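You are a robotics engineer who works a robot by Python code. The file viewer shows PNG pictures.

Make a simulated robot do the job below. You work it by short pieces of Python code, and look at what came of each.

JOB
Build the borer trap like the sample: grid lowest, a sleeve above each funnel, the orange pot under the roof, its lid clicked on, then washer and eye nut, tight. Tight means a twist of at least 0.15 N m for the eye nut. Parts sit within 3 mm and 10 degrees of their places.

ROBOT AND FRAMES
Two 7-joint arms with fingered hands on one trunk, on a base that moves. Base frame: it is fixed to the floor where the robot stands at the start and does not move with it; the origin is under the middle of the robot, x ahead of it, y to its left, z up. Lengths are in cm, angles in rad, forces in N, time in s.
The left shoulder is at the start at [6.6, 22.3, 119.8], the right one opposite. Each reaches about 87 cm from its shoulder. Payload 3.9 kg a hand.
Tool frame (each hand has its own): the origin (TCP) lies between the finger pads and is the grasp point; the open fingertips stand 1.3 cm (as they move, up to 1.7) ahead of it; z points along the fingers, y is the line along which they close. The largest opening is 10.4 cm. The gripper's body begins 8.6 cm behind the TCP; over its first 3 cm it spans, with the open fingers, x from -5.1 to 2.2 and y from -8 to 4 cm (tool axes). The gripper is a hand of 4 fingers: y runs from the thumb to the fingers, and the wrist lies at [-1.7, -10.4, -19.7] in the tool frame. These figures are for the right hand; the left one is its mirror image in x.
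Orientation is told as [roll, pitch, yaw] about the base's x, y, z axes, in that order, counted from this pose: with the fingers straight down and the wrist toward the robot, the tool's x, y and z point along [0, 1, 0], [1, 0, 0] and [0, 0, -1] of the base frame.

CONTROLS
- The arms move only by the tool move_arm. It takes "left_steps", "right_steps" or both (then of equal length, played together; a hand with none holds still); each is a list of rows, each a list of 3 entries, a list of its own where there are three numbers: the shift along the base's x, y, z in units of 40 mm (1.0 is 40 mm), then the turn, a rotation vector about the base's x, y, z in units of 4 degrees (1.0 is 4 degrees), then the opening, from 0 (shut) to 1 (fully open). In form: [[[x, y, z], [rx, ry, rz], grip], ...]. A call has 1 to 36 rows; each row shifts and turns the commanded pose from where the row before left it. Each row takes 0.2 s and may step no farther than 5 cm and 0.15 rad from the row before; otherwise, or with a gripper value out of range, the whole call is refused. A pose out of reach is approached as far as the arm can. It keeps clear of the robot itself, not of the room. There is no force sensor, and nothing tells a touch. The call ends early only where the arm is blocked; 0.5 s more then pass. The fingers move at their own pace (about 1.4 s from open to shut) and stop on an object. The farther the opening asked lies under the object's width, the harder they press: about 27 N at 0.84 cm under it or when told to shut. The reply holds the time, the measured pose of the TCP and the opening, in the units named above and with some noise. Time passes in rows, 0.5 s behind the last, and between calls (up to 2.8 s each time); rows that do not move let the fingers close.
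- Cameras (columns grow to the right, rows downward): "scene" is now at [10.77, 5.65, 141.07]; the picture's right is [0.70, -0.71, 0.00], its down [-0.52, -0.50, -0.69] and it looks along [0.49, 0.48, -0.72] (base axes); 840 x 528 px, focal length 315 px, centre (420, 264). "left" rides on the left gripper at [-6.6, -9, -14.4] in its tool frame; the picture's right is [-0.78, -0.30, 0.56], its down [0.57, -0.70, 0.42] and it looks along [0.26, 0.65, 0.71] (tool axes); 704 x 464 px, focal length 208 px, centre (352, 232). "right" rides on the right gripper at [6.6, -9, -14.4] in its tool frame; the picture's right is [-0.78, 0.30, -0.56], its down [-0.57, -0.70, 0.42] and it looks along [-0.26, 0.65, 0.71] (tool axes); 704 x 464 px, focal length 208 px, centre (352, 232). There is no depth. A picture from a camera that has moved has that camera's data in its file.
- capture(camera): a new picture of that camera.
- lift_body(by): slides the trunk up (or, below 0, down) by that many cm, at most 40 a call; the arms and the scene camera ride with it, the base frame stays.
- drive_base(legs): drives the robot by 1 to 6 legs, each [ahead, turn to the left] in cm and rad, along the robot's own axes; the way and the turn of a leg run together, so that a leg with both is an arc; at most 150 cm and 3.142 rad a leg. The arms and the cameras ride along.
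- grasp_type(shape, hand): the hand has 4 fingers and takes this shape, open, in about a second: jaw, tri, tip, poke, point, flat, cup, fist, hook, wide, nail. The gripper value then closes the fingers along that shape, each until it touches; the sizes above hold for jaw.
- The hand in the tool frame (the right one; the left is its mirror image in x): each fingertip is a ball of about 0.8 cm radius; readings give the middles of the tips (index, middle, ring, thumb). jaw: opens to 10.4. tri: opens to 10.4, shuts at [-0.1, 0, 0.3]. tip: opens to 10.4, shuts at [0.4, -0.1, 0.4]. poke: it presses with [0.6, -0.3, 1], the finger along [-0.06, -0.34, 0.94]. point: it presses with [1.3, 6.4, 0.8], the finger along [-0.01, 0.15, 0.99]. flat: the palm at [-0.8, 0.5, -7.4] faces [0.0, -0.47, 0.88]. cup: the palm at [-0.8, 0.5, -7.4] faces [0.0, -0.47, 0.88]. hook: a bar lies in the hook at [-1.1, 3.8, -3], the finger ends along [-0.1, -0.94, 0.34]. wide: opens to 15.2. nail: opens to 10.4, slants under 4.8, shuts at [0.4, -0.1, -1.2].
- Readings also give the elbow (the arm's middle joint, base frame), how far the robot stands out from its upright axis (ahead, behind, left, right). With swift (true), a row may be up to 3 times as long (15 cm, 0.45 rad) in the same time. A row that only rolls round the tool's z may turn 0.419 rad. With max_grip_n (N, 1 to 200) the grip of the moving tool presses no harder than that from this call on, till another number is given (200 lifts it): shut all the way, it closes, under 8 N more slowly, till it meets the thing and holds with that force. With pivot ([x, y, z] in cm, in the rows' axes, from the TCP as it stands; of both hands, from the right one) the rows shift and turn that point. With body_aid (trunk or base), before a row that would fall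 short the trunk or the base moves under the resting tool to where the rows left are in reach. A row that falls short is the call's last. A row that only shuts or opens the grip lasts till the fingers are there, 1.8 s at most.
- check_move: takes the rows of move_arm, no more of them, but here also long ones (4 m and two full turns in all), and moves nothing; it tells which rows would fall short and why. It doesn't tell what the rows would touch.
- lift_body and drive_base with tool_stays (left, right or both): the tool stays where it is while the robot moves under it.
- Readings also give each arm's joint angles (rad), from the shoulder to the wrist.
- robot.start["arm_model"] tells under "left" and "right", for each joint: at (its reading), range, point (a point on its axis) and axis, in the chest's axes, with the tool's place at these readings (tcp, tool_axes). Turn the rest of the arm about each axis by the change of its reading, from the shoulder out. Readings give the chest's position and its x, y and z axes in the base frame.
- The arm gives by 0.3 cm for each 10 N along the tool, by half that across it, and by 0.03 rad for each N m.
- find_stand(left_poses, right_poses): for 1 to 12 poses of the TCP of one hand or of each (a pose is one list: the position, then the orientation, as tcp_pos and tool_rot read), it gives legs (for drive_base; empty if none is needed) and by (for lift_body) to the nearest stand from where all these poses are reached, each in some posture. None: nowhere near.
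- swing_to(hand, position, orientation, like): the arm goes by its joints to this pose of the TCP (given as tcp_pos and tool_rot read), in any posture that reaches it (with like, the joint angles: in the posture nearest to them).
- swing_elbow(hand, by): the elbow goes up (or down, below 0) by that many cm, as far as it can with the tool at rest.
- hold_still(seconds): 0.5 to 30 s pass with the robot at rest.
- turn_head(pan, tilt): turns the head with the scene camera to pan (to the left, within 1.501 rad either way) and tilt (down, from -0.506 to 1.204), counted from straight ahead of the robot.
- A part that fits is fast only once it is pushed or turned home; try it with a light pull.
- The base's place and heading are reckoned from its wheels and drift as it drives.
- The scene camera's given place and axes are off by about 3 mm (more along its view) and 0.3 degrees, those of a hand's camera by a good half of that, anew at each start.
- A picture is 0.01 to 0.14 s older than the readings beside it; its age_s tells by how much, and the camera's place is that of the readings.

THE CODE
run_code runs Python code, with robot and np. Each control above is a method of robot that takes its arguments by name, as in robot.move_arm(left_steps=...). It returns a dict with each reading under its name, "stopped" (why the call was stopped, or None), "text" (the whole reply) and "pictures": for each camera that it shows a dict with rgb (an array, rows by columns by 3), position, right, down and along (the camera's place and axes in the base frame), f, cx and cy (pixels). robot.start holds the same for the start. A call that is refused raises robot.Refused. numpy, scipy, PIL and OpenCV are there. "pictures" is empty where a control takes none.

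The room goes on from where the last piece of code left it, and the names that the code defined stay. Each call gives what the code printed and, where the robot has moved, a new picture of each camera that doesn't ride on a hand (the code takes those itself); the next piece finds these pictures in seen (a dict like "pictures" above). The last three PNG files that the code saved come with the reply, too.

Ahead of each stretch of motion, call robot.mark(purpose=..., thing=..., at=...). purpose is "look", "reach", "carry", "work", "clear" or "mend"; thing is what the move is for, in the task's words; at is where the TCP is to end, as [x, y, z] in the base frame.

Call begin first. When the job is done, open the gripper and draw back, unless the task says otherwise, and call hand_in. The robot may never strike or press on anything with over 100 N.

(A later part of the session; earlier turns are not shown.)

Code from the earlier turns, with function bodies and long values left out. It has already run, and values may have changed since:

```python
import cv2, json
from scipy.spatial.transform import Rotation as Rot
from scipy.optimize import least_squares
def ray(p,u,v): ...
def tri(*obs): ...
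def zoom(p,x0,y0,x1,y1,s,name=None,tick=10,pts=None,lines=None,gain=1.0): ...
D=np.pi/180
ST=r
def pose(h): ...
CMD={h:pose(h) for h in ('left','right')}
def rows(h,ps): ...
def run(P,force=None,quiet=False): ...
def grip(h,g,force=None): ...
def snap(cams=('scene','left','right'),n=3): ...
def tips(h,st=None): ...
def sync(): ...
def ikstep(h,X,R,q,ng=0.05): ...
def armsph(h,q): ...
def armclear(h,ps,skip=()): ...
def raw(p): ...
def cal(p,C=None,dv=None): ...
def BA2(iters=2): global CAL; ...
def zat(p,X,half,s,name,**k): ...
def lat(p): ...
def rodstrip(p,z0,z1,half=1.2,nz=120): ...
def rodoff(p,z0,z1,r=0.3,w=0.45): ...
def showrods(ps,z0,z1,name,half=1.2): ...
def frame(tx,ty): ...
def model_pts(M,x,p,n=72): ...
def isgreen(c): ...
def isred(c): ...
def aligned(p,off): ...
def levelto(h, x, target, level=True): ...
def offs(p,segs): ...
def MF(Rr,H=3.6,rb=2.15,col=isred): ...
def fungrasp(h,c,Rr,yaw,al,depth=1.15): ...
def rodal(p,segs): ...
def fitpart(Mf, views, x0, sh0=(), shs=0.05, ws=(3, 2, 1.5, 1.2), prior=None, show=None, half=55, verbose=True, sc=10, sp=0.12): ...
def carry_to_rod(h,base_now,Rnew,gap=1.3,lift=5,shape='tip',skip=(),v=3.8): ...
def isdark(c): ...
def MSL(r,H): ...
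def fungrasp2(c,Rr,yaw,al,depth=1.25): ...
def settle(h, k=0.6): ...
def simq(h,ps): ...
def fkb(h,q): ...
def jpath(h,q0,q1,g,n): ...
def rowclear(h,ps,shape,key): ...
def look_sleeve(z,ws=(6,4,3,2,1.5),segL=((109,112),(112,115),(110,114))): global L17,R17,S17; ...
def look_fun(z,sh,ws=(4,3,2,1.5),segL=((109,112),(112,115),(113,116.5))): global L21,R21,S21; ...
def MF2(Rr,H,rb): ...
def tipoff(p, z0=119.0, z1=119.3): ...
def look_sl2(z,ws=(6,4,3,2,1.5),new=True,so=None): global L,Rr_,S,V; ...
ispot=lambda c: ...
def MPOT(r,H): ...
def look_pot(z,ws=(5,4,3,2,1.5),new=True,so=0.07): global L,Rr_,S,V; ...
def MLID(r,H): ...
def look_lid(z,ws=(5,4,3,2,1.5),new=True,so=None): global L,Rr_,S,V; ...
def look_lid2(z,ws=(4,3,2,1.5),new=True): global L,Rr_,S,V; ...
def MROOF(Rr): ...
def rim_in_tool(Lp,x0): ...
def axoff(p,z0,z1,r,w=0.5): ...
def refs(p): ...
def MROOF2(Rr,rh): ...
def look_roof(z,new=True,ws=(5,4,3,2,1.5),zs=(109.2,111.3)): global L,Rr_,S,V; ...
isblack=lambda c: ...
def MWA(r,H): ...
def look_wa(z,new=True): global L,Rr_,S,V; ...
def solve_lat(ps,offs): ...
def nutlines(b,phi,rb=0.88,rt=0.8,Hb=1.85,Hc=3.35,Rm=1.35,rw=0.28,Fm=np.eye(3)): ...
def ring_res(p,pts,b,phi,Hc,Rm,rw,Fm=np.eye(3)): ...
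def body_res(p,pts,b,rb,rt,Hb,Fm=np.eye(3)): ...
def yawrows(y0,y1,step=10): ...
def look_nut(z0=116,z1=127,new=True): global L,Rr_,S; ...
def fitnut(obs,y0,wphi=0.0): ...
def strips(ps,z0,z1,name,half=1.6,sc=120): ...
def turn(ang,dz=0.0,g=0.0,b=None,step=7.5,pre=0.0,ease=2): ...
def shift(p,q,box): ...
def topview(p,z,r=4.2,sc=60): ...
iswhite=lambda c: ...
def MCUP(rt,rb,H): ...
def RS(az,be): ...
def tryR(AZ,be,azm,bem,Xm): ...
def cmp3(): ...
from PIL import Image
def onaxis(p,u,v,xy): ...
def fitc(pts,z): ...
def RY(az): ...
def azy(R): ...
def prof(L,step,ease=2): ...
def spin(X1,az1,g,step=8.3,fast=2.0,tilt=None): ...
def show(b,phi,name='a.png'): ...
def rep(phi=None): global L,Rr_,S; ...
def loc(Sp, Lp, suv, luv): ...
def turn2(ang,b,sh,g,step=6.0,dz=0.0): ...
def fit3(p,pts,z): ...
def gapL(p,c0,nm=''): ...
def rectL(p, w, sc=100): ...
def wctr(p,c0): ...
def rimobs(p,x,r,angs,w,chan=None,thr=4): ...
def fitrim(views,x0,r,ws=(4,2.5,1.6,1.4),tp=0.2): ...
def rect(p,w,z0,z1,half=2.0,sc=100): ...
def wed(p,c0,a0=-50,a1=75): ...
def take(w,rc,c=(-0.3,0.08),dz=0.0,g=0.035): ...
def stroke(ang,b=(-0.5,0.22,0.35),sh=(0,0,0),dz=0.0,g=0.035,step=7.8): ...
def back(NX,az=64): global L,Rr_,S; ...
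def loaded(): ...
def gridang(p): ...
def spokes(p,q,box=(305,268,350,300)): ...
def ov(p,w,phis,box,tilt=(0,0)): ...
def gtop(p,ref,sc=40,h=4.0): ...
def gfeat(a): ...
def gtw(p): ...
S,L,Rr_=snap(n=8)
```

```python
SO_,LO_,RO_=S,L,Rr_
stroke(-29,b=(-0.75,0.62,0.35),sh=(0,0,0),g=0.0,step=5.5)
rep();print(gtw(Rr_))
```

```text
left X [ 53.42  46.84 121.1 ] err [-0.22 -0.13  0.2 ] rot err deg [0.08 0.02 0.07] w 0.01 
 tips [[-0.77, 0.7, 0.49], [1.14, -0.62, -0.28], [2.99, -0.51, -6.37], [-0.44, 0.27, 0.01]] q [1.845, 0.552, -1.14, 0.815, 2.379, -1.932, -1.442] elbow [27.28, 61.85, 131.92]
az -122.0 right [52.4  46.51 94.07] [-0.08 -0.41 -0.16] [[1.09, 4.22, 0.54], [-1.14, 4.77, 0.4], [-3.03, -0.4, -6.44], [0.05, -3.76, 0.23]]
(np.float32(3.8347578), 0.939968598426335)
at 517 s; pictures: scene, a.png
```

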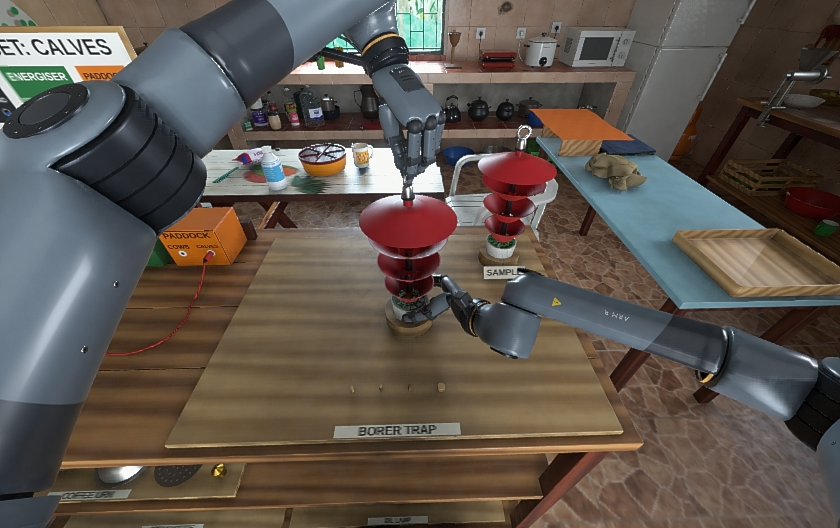

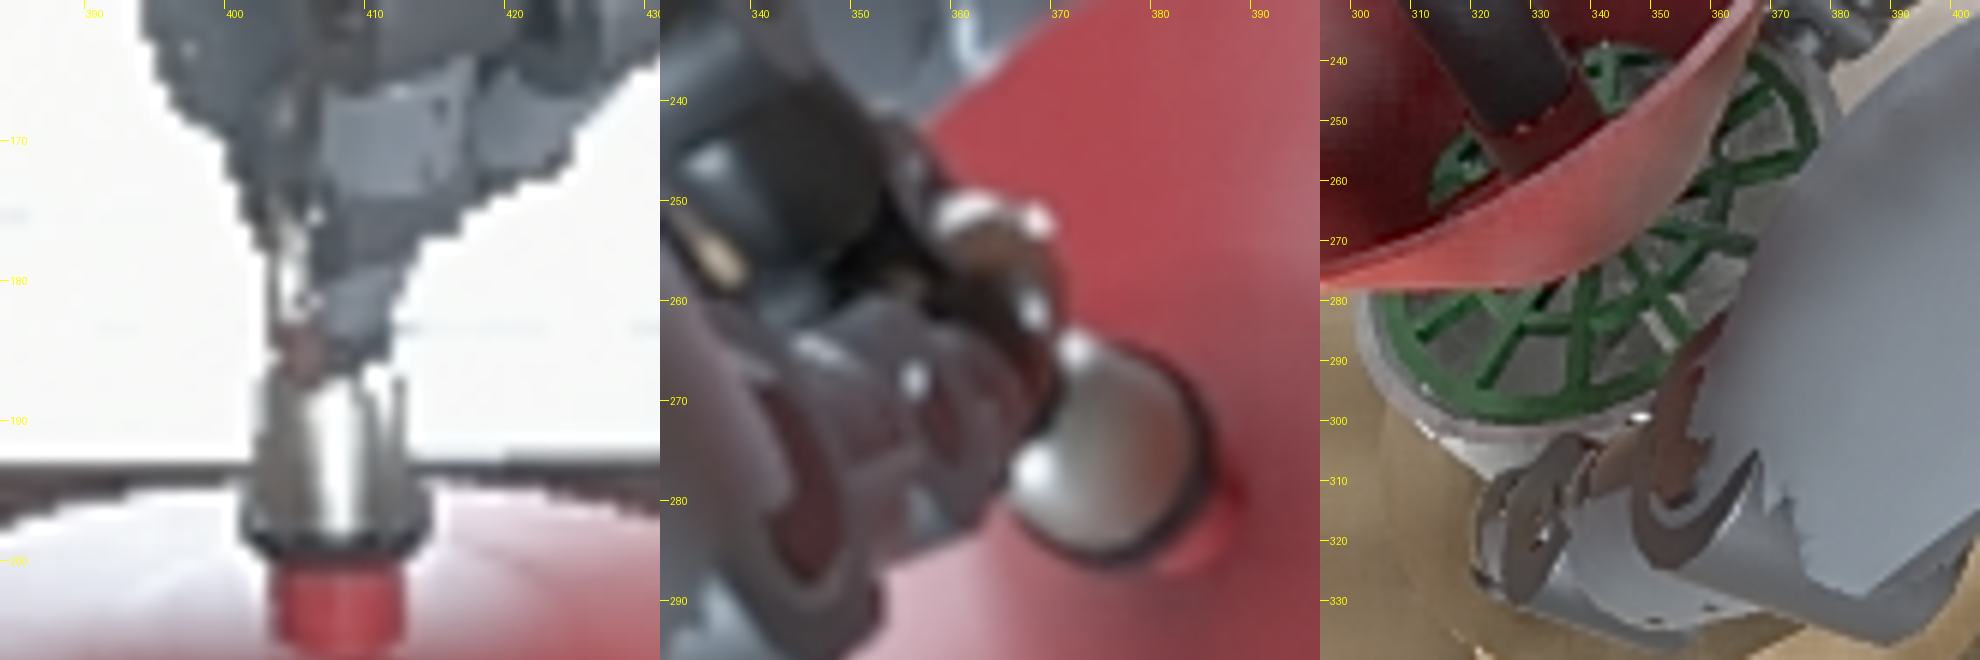

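```python
SP_,LP_,RP_=snap(n=8);stP=dict(ST)
robot.mark(purpose='reach',thing='eye nut',at=[float(v) for v in CMD['left'][0]])
r=grip('left',0.5)
rep();print(gtw(Rr_))
SQ_,LQ_,RQ_=snap(n=8)
def camrot(p,q,boxes):
    # rotation of the camera from p to q (base axes, degrees) from far background
    A=[];B=[]
    for bx in boxes:
        try: d,cc=shift2(p,q,bx)
        except Exception: continue
        if cc<0.9: continue
        u,v=(bx[0]+bx[2])/2,(bx[1]+bx[3])/2
        A.append(ray(p,u,v)[1]);B.append(ray(p,u+d[0],v+d[1])[1])
    Rm,rs=Rot.align_vectors(np.array(A),np.array(B));return Rm.as_rotvec()/D,len(A),rs/D/np.sqrt(len(A))
def shift2(p,q,box):
    x0,y0,x1,y1=box;a=p['rgbf'].mean(-1)[y0:y1,x0:x1].astype(np.float32);b=q['rgbf'].mean(-1)[y0:y1,x0:x1].astype(np.float32)
    W=np.eye(2,3,dtype=np.float32);cc,W=cv2.findTransformECC(a,b,W,cv2.MOTION_TRANSLATION,(3,100,1e-5),None,3);return W[:,2],cc
bxL=[(170,20,230,90),(230,20,290,90),(230,90,280,150),(5,140,70,190),(60,165,130,215),(130,190,180,215),(590,60,660,130),(560,130,640,195),(400,125,460,195),(660,170,704,230)]
print('left cam turns on release',camrot(LP_,LQ_,bxL))
bxR=[(290,5,350,70),(350,5,410,70),(410,10,470,70),(10,110,70,170),(60,140,120,200),(100,210,160,270),(440,70,500,130),(640,20,700,90)]
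print('right cam turns on release',camrot(RP_,RQ_,bxR))
print(np.array(ST['left_joint angles'])-stP['left_joint angles'],np.array(ST['right_joint angles'])-stP['right_joint angles'])
Image.fromarray(LQ_['rgb']).save('L.png')
```

```text
left X [ 53.65  46.88 121.07] err [ 0.01 -0.09  0.17] rot err deg [ 0.   0.  -0.1] w 5.19 
 tips [[-1.0, 3.41, 0.39], [1.08, 3.39, 0.36], [3.0, -0.68, -5.35], [0.05, -3.46, 0.37]] q [1.843, 0.552, -1.14, 0.817, 2.381, -1.932, -1.445] elbow [27.28, 61.85, 131.92]
az -122.0 right [52.44 46.47 94.1 ] [-0.04 -0.24 -0.04] [[1.09, 4.24, 0.42], [-1.12, 4.75, 0.39], [-3.03, -0.4, -6.44], [0.07, -3.73, 0.34]]
(np.float32(4.426706), 0.9329973491461906)
left cam turns on release (array([-0.05, -0.  , -0.21]), 8, np.float64(0.03110655764233052))
right cam turns on release (array([0.01, 0.23, 0.17]), 7, np.float64(0.04292902280592491))
[-0.  0.  0.  0.  0.  0. -0.] [ 0.01  0.   -0.01 -0.    0.02 -0.01 -0.  ]
at 519 s; pictures: scene, a.png, L.png
```

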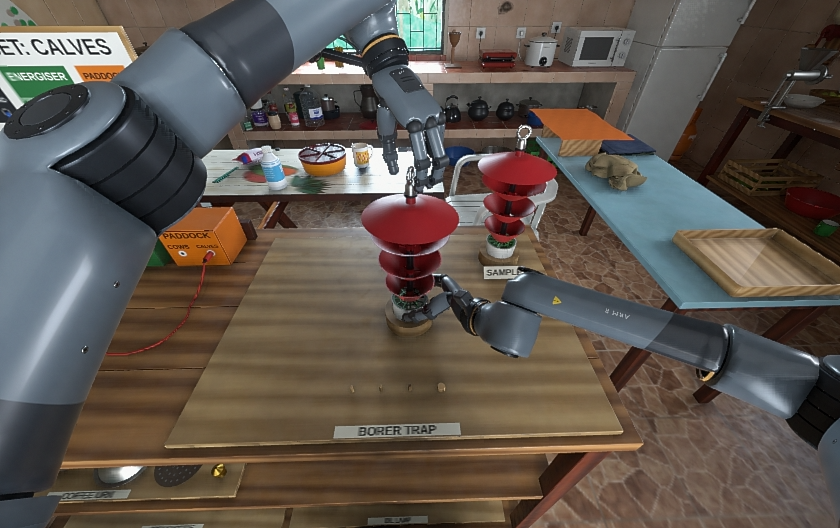

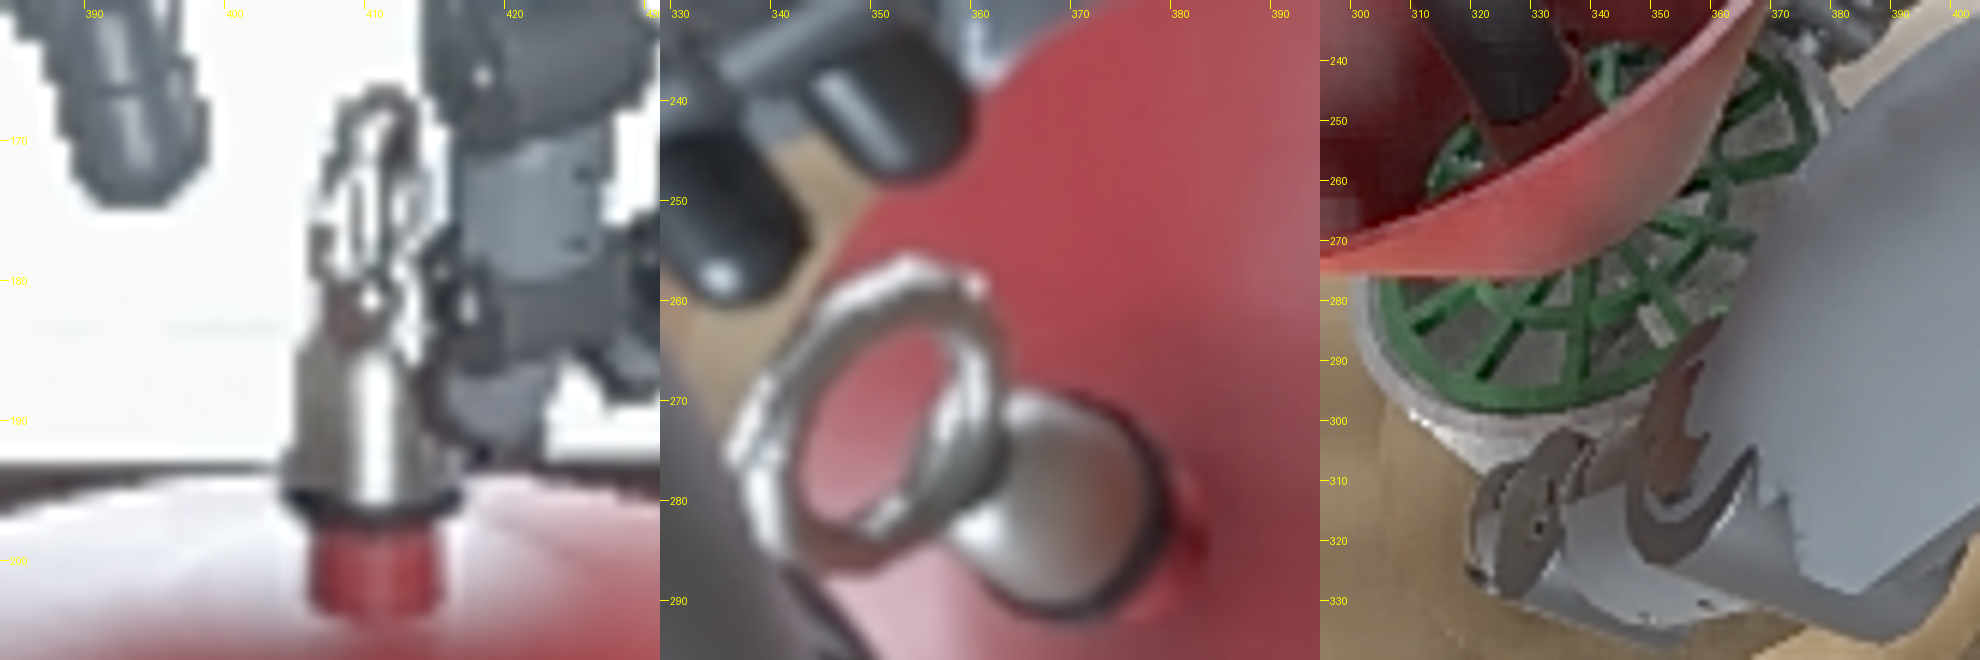

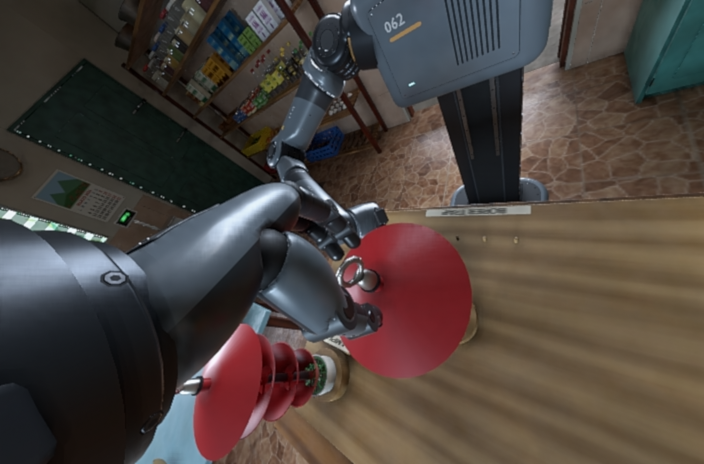

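```python
w=loc(S,L,(410.6,198.0),(379.3,284.5))
rc=tri((S,410.2,175.5),(L,350.0,271.8));print(rc)
az=85;Rt=RY(az)
NX=np.array([(w[0]+rc[0][0])/2+0.15,(w[1]+rc[0][1])/2,121.0])+0.6*Rt[:,0]-0.15*Rt[:,1]
ps=spin(NX,az,0.5,fast=1.0)
print(robot.check_move(left_steps=rows('left',ps))['text'][:60])
robot.mark(purpose='reach',thing='eye nut',at=[float(v) for v in NX])
run({'left':ps})
S,L,Rr_=snap(n=8)
show([w[0]+0.15,w[1],118.25],4)
```

```text
washer [ 53.17  46.54 118.09] res [-0.1  0.  -0.   0. ] in tool [-0.23  0.54  2.98]
(array([ 53.35,  46.52, 121.22]), [array([ 0.4, -0.3]), array([0.9, 0. ])])
every row is in reach
left fingertips at the last pose, as n
left X [ 52.8   46.26 121.24] err [ 0.   -0.17  0.24] rot err deg [-0.15 -0.33 -0.32] w 5.26 
 tips [[-1.0, 3.41, 0.39], [1.08, 3.39, 0.36], [3.0, -0.68, -5.35], [0.05, -3.46, 0.37]] q [2.436, 0.52, -1.965, 1.449, 2.072, -1.721, 2.274] elbow [20.52, 54.84, 144.58]
at 525 s; pictures: scene, a.png
```

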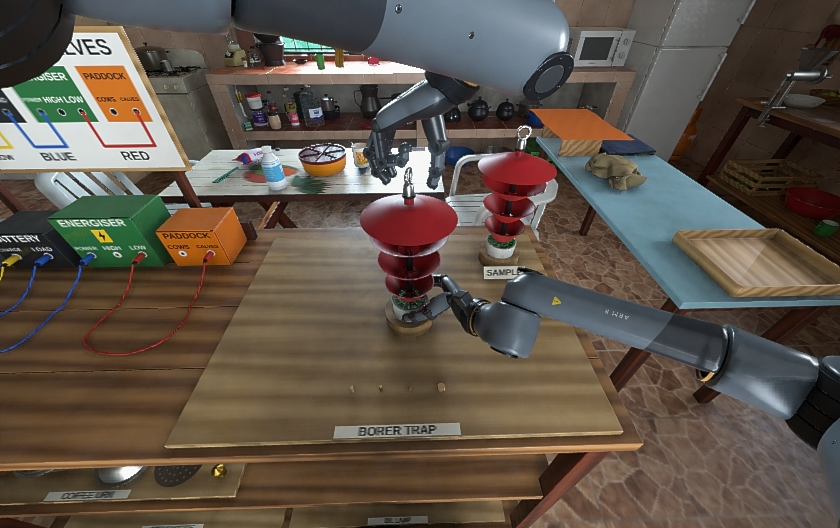

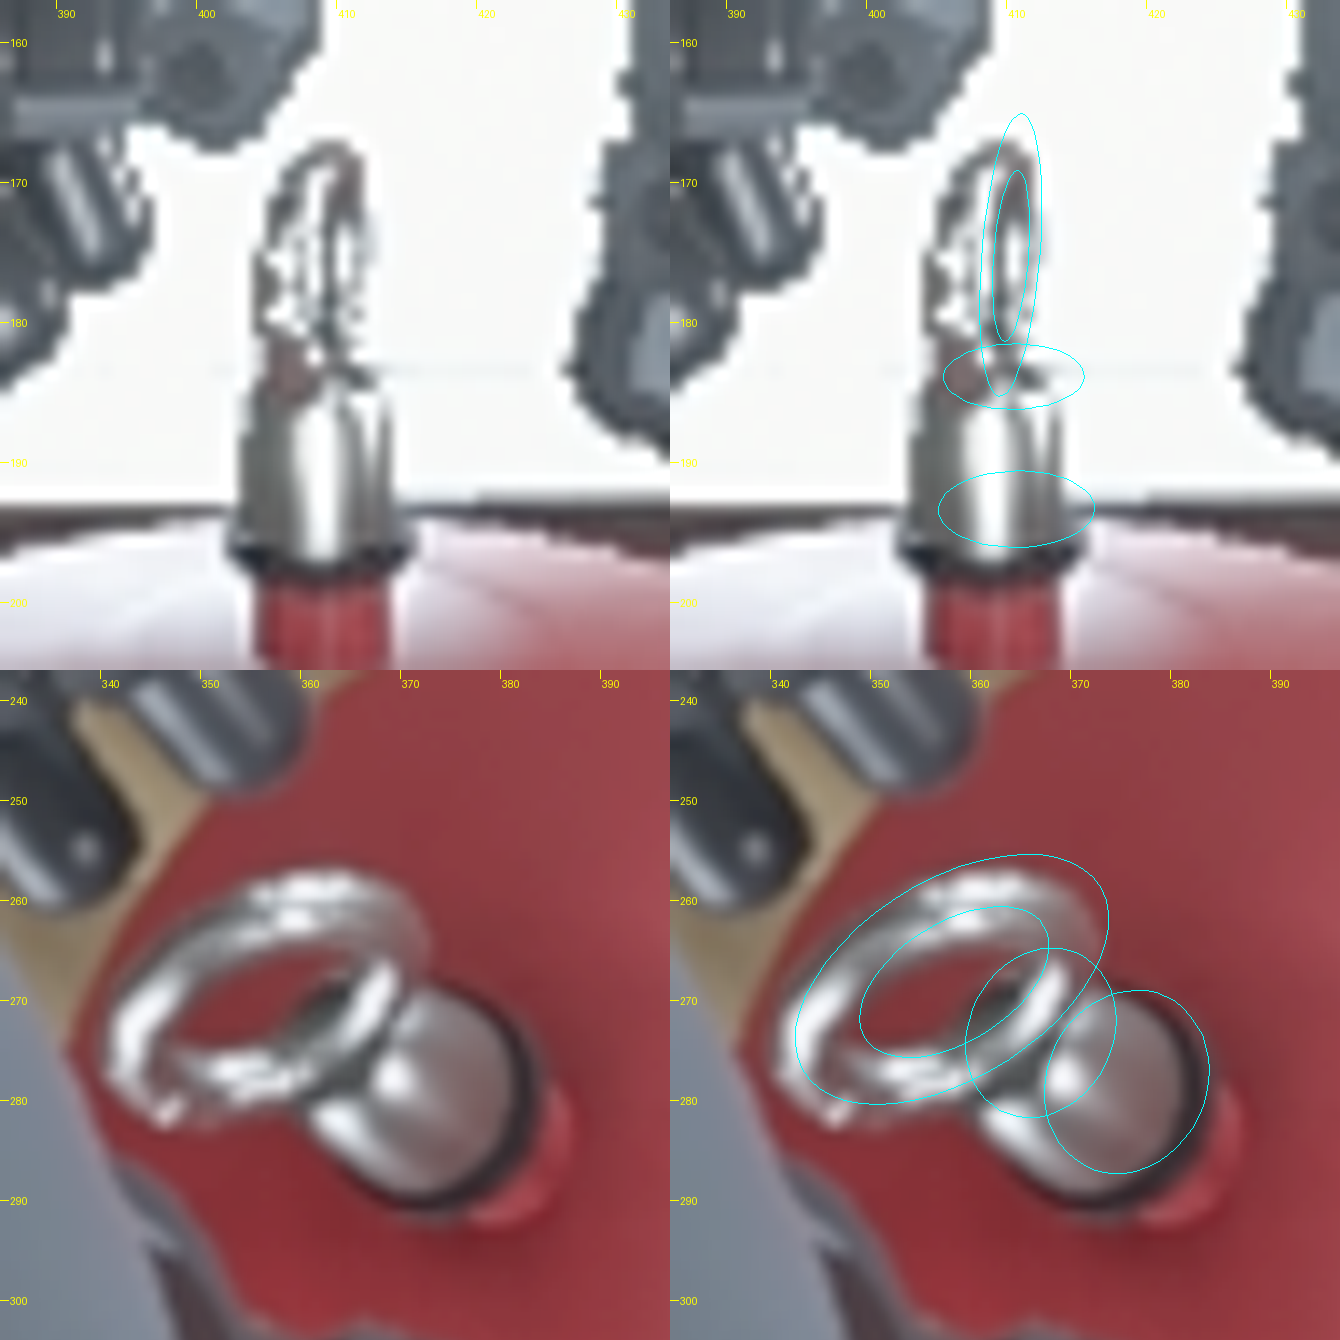

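```python
SR_,LR_,RR_=S,L,Rr_
gapL(L,(372.3,279),'az85 2000')
w=loc(S,L,(408.6,198.5),(382.6,284.2))
X,R=CMD['left'];Xa,Ra__=pose('left')
d=w-(Xa+Ra__@np.array([-0.6,0.3,0]));d[2]=-0.03;print(d)
robot.mark(purpose='reach',thing='eye nut',at=[float(v) for v in X+d])
r=run({'left':[(X+d,R,0.5),(X+d,R,0.0)]},22)
stroke(-50,b=(-0.7,0.35,0.35),sh=(-0.45,0.15,0),g=0.0,step=6.0)
rep();print(gtw(Rr_))
```

```text
az85 2000 nut base above washer outline 0.264 side -0.065 res 0.029 0.004 band 3.29
washer [ 53.03  46.73 118.04] res [ 0.6  0.3 -0.2 -0.3] in tool [-0.17  0.49  3.2 ]
[-0.39  0.22 -0.03]
left X [ 52.4   46.65 121.3 ] err [-0.01 -0.    0.33] rot err deg [-0.08 -0.28 -0.37] w 0.02 
 tips [[-0.75, 0.89, 0.4], [1.09, -0.11, 0.08], [3.02, -0.68, -5.6], [-0.1, -0.25, 0.22]] q [2.443, 0.538, -1.967, 1.478, 2.072, -1.716, 2.281] elbow [20.05, 55.33, 144.81]
left X [ 52.05  47.28 121.44] err [ 0.05 -0.18  0.47] rot err deg [-0.25 -0.04  0.01] w 0.02 
 tips [[-0.77, 1.55, 0.5], [1.15, -0.8, -0.26], [2.98, -0.49, -6.36], [-0.43, 0.78, -0.26]] q [2.464, 0.902, -1.944, 1.904, 1.752, -1.26, 1.682] elbow [14.83, 64.45, 145.63]
az 35.00000000000001 right [52.41 46.52 94.1 ] [-0.07 -0.01 -0.16] [[1.1, 4.29, 0.39], [-1.06, 4.84, 0.42], [-3.03, -0.4, -6.44], [-0.01, -3.69, 0.37]]
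(np.float32(5.8957367), 0.930094926945482)
at 530 s; pictures: scene, a.png
```

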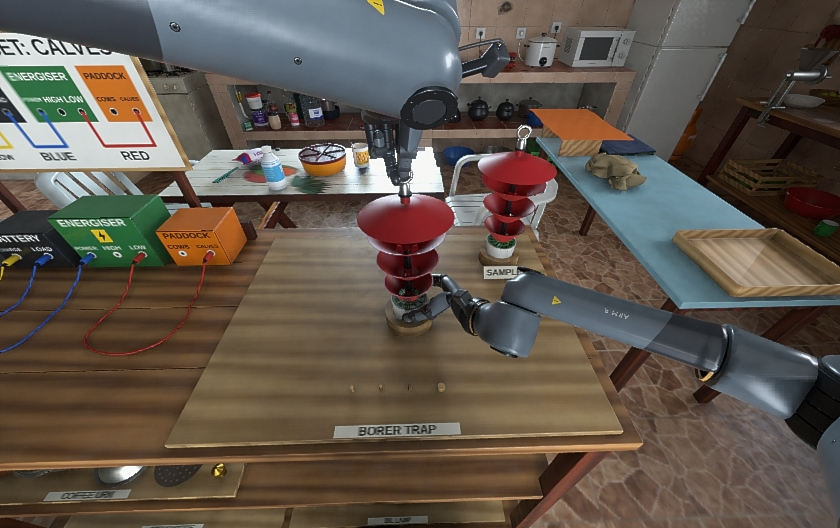

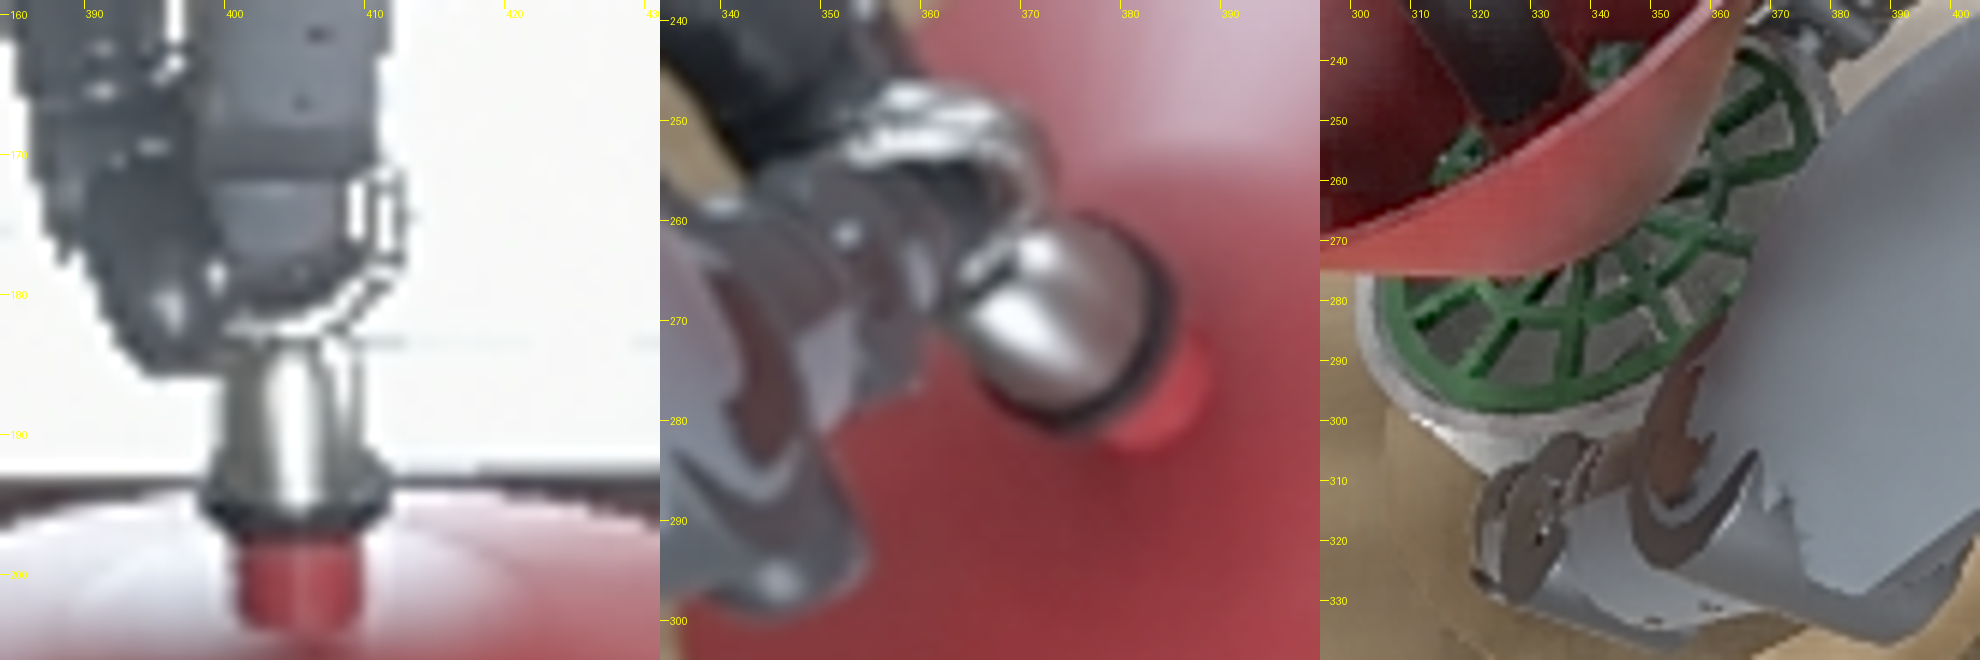

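```python
ST_,LT_,RT_=S,L,Rr_
w=loc(S,L,(405.0,197.6),(383.6,273.8))
Xa,Ra__=pose('left');b=Ra__.T@(w-Xa);b[2]=0.35
sh=np.array([52.6,46.7,0])-w;sh[2]=0;print(b,sh)
stroke(-45,b=b,sh=sh,g=0.0,step=5.5)
rep();print(gtw(Rr_))
```

```text
washer [ 53.3   47.43 117.89] res [ 0.4  0.2 -0.3 -0. ] in tool [-0.58  1.12  3.55]
[-0.58  1.12  0.35] [-0.7  -0.73  0.  ]
left X [ 51.49  47.6  121.77] err [-0.05 -0.06  0.8 ] rot err deg [ 0.02 -0.53  0.03] w 0.02 
 tips [[-0.91, 2.09, 0.74], [1.12, -0.8, -0.2], [2.98, -0.49, -6.36], [-0.63, 0.76, -0.22]] q [2.316, 1.157, -1.827, 1.986, 1.787, -0.922, 0.852] elbow [12.34, 70.87, 142.24]
az -9.999999999999991 right [52.38 46.5  94.11] [-0.06 -0.06 -0.44] [[1.1, 4.29, 0.39], [-1.06, 4.84, 0.42], [-3.03, -0.4, -6.44], [-0.04, -3.88, 0.27]]
(np.float32(7.677549), 0.9212943432709212)
at 533 s; pictures: scene, a.png
```

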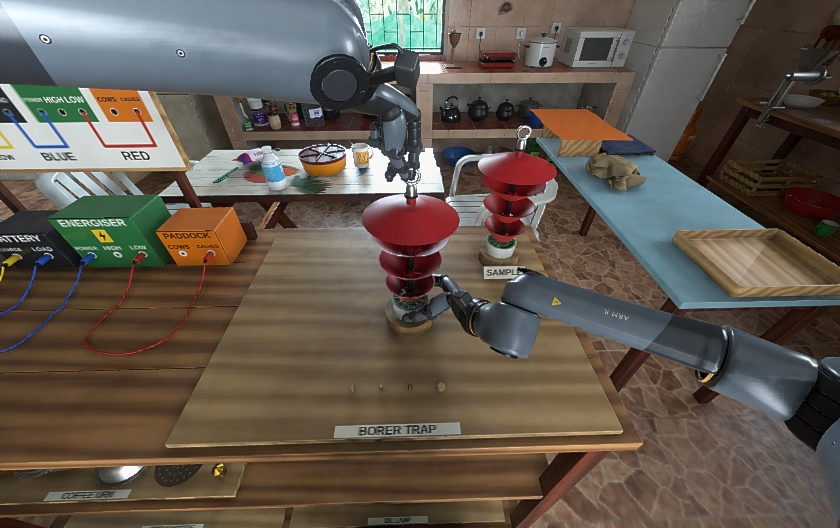

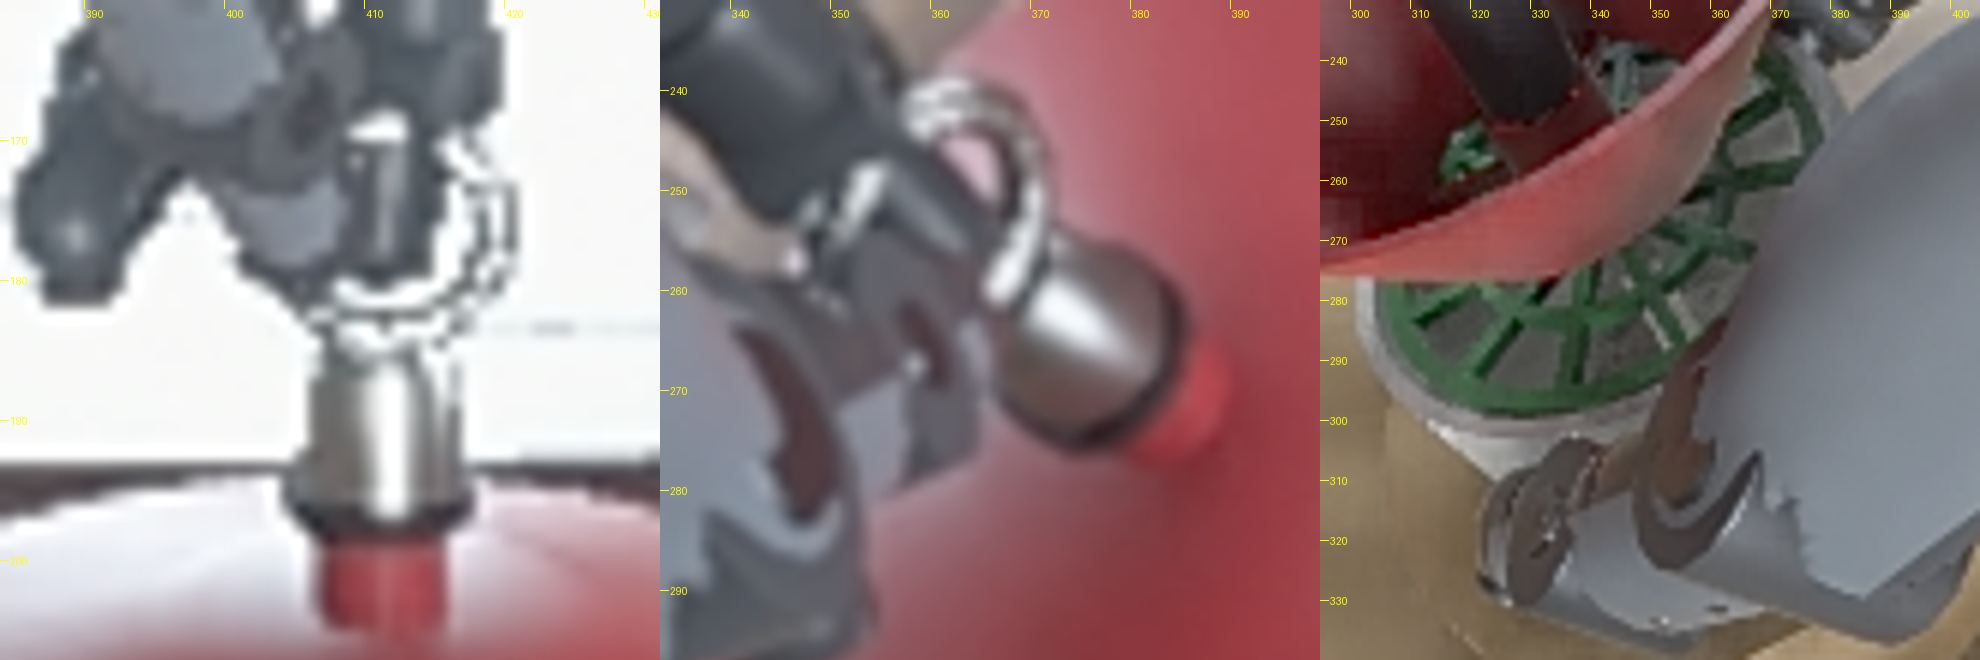

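```python
SU_,LU_,RU_=S,L,Rr_
w=loc(S,L,(411.2,198.6),(383.8,269.0))
Xa,Ra__=pose('left');b=Ra__.T@(w-Xa);b[2]=0.35
sh=np.array([52.7,46.6,0])-w;sh[2]=0;print(b,sh)
stroke(-30,b=b,sh=sh*0.7,g=0.0,step=5.0)
rep();print(gtw(Rr_))
```

```text
washer [ 53.37  46.38 117.92] res [ 0.9 -0.  -0.3  0.5] in tool [-0.88  2.03  3.87]
[-0.88  2.03  0.35] [-0.67  0.22  0.  ]
left X [ 51.85  48.69 121.76] err [-0.08  0.12  0.79] rot err deg [-0.44 -0.08  0.81] w 0.02 
 tips [[-0.94, 2.22, 0.7], [1.12, -0.8, -0.2], [2.98, -0.49, -6.36], [-0.87, -0.13, 0.04]] q [2.115, 1.185, -1.623, 1.817, 2.131, -0.939, 0.066] elbow [14.01, 73.24, 138.88]
az -39.99999999999998 right [52.32 46.6  94.03] [-0.06 -0.64 -0.79] [[1.08, 4.16, 0.47], [-1.06, 4.84, 0.42], [-3.03, -0.4, -6.44], [-0.04, -3.88, 0.27]]
(np.float32(8.800938), 0.9001281508916824)
at 535 s; pictures: scene, a.png
```

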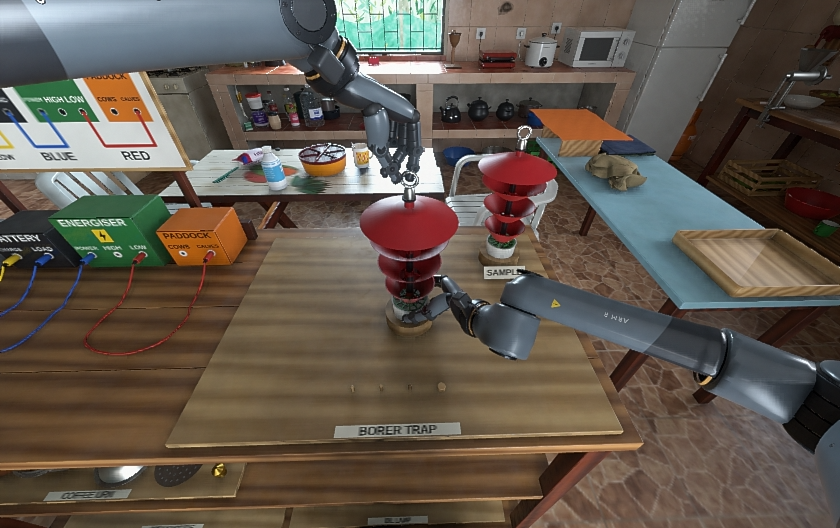

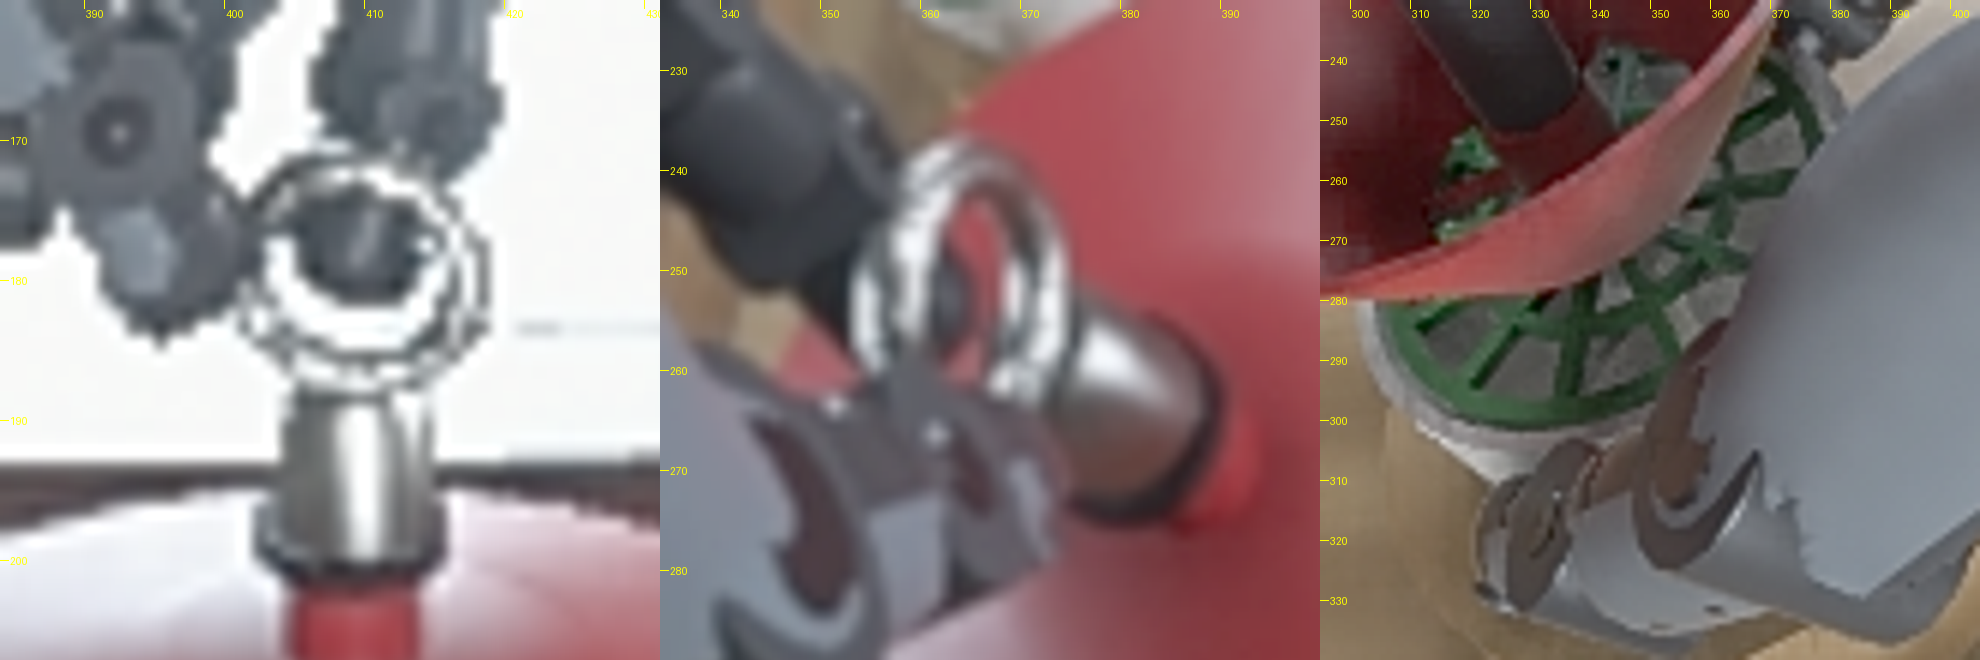

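```python
SV_,LV_,RV_=snap(n=8);stV=dict(ST)
robot.mark(purpose='work',thing='eye nut',at=[float(v) for v in CMD['left'][0]])
r=grip('left',0.62)
rep();print(gtw(Rr_))
SW_,LW_,RW_=snap(n=8)
def camrot2(p,q,mask=None):
    # rotation of the camera between two pictures, from tracked far features
    a=cv2.cvtColor(p['rgb'],cv2.COLOR_RGB2GRAY);b=cv2.cvtColor(q['rgb'],cv2.COLOR_RGB2GRAY)
    f=cv2.goodFeaturesToTrack(a,400,0.01,8,mask=mask);g,st,_=cv2.calcOpticalFlowPyrLK(a,b,f,None,winSize=(21,21),maxLevel=2)
    f=f[st[:,0]==1,0]+.5;g=g[st[:,0]==1,0]+.5
    A=np.array([ray(p,*u)[1] for u in f]);B=np.array([ray(p,*u)[1] for u in g]);k=A[:,2]>-0.55;k&=np.linalg.norm(f-g,axis=1)>0.0
    A,B=A[k],B[k];s=least_squares(lambda v:(Rot.from_rotvec(v).apply(B)-A).ravel()/D,np.zeros(3),loss='cauchy',f_scale=0.03)
    return s.x/D,len(A),np.median(np.abs(s.fun))
np.set_printoptions(precision=3,suppress=True)
print('left',camrot2(LV_,LW_),'earlier',camrot2(LP_,LQ_))
print('right',camrot(RV_,RW_,bxR))
print('dq left',np.array(stV['left_joint angles'])-ST['left_joint angles'],'earlier',np.array(stP['left_joint angles'])-LQ_['ST']['left_joint angles'])
print('dq right',np.array(stV['right_joint angles'])-ST['right_joint angles'])
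print('cam shift',LV_['position']-LW_['position'],RV_['position']-RW_['position'])
```

```text
left X [ 52.    48.58 121.23] err [0.07 0.01 0.26] rot err deg [ 0.04  0.04 -0.28] w 6.43 
 tips [[-1.04, 4.02, 0.41], [1.12, 4.09, 0.4], [3.09, -0.7, -5.42], [-0.03, -4.17, 0.35]] q [2.105, 1.183, -1.62, 1.817, 2.136, -0.937, 0.045] elbow [13.93, 73.12, 138.79]
az -39.99999999999998 right [52.41 46.52 94.07] [ 0.   -0.12  0.02] [[1.08, 4.16, 0.47], [-1.1, 4.66, 0.4], [-3.03, -0.4, -6.44], [-0.05, -3.88, 0.27]]
(np.float32(8.906212), 0.8676723033869311)
left (array([ 0.202,  0.271, -1.066]), 229, np.float64(0.028238239109688503)) earlier (array([-0.014,  0.023, -0.181]), 240, np.float64(0.026522499657220554))
right (array([0.11 , 0.383, 0.628]), 7, np.float64(0.07736064256955366))
dq left [ 0.01   0.002 -0.003  0.    -0.005 -0.002  0.021] earlier [ 0.002  0.     0.    -0.002 -0.002  0.     0.003]
dq right [-0.022 -0.01   0.021  0.009 -0.031  0.023  0.011]
cam shift [-0.168 -0.125  0.511] [-0.319  0.101 -0.171]
at 537 s; pictures: scene, a.png
```

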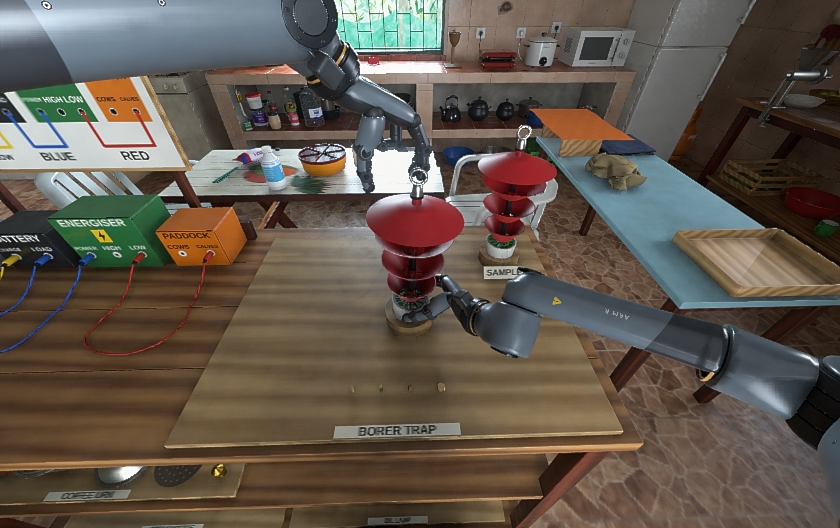

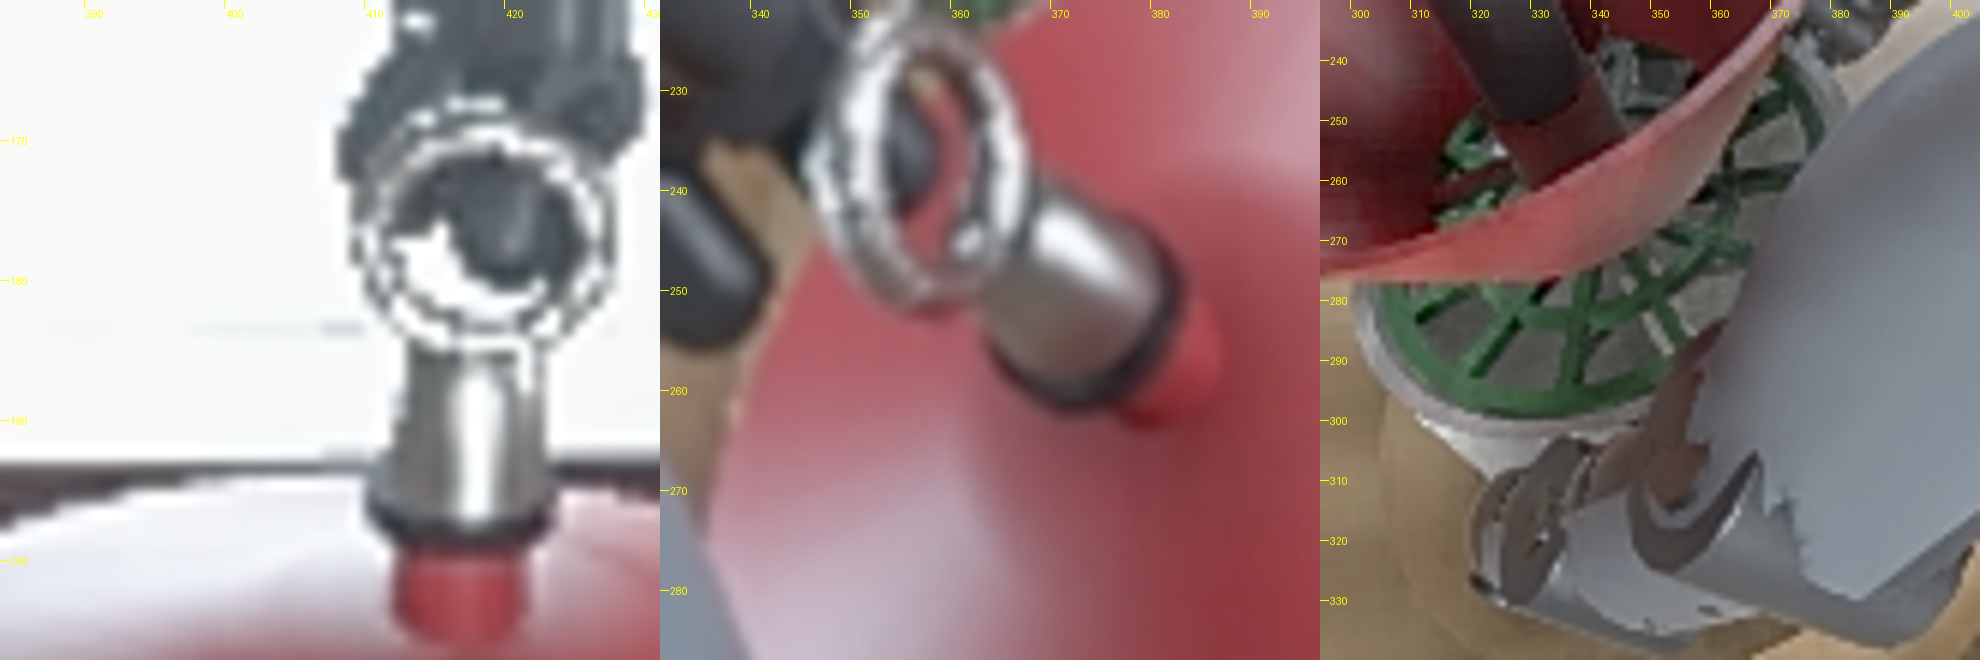

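```python
w=loc(S,L,(416.8,199.2),(382.0,254.6))
rc=tri((S,418.3,177.0),(L,356.5,238.0));print(rc)
Xa,Ra__=pose('left');print('ring in tool',Ra__.T@(rc[0]-Xa),'tips',tips('left'))
a0=azy(Ra__)-150
x,e,ob=fitrim([(S,np.arange(88,308,2.)),(L,np.arange(a0-60,a0+150,2.))],[w[0]-0.2,w[1]+0.2,114.5,0.04,-0.05],7.93,ws=(7,5,3,2,1.5));print('roof',x[:3],x[3:]/D,e)
wV=loc(SV_,LV_,(409.0,202.2),(388.2,269.3))
Image.fromarray(np.vstack([ov(LV_,wV,(100,108,116),(338,230,398,282),(0,-1)),ov(L,w,(100,108,116),(332,216,392,268),x[3:]/D)])).save('b.png')
zoom(L,300,190,420,300,8,'c.png',gain=1.6)
```

```text
washer [ 52.977  45.305 118.297] res [ 0.9 -0.6  0.2  0.7] in tool [-1.866  2.866  2.93 ]
(array([ 53.463,  45.338, 121.046]), [array([ 0., -0.]), array([0. , 0.1])])
ring in tool [-1.528  3.212  0.181] tips [[ 54.394  45.188 120.816]
 [ 55.844  46.79  120.826]
 [ 53.468  51.386 126.651]
 [ 48.799  51.253 120.884]]
roof [ 52.944  45.708 114.261] [ 1.412 -3.721] 0.16133206932927574
washer [ 52.24   46.455 117.981] res [ 0.8 -0.4  0.1  0.6] in tool [-1.466  1.692  3.797]
at 537 s; pictures: b.png, c.png
```

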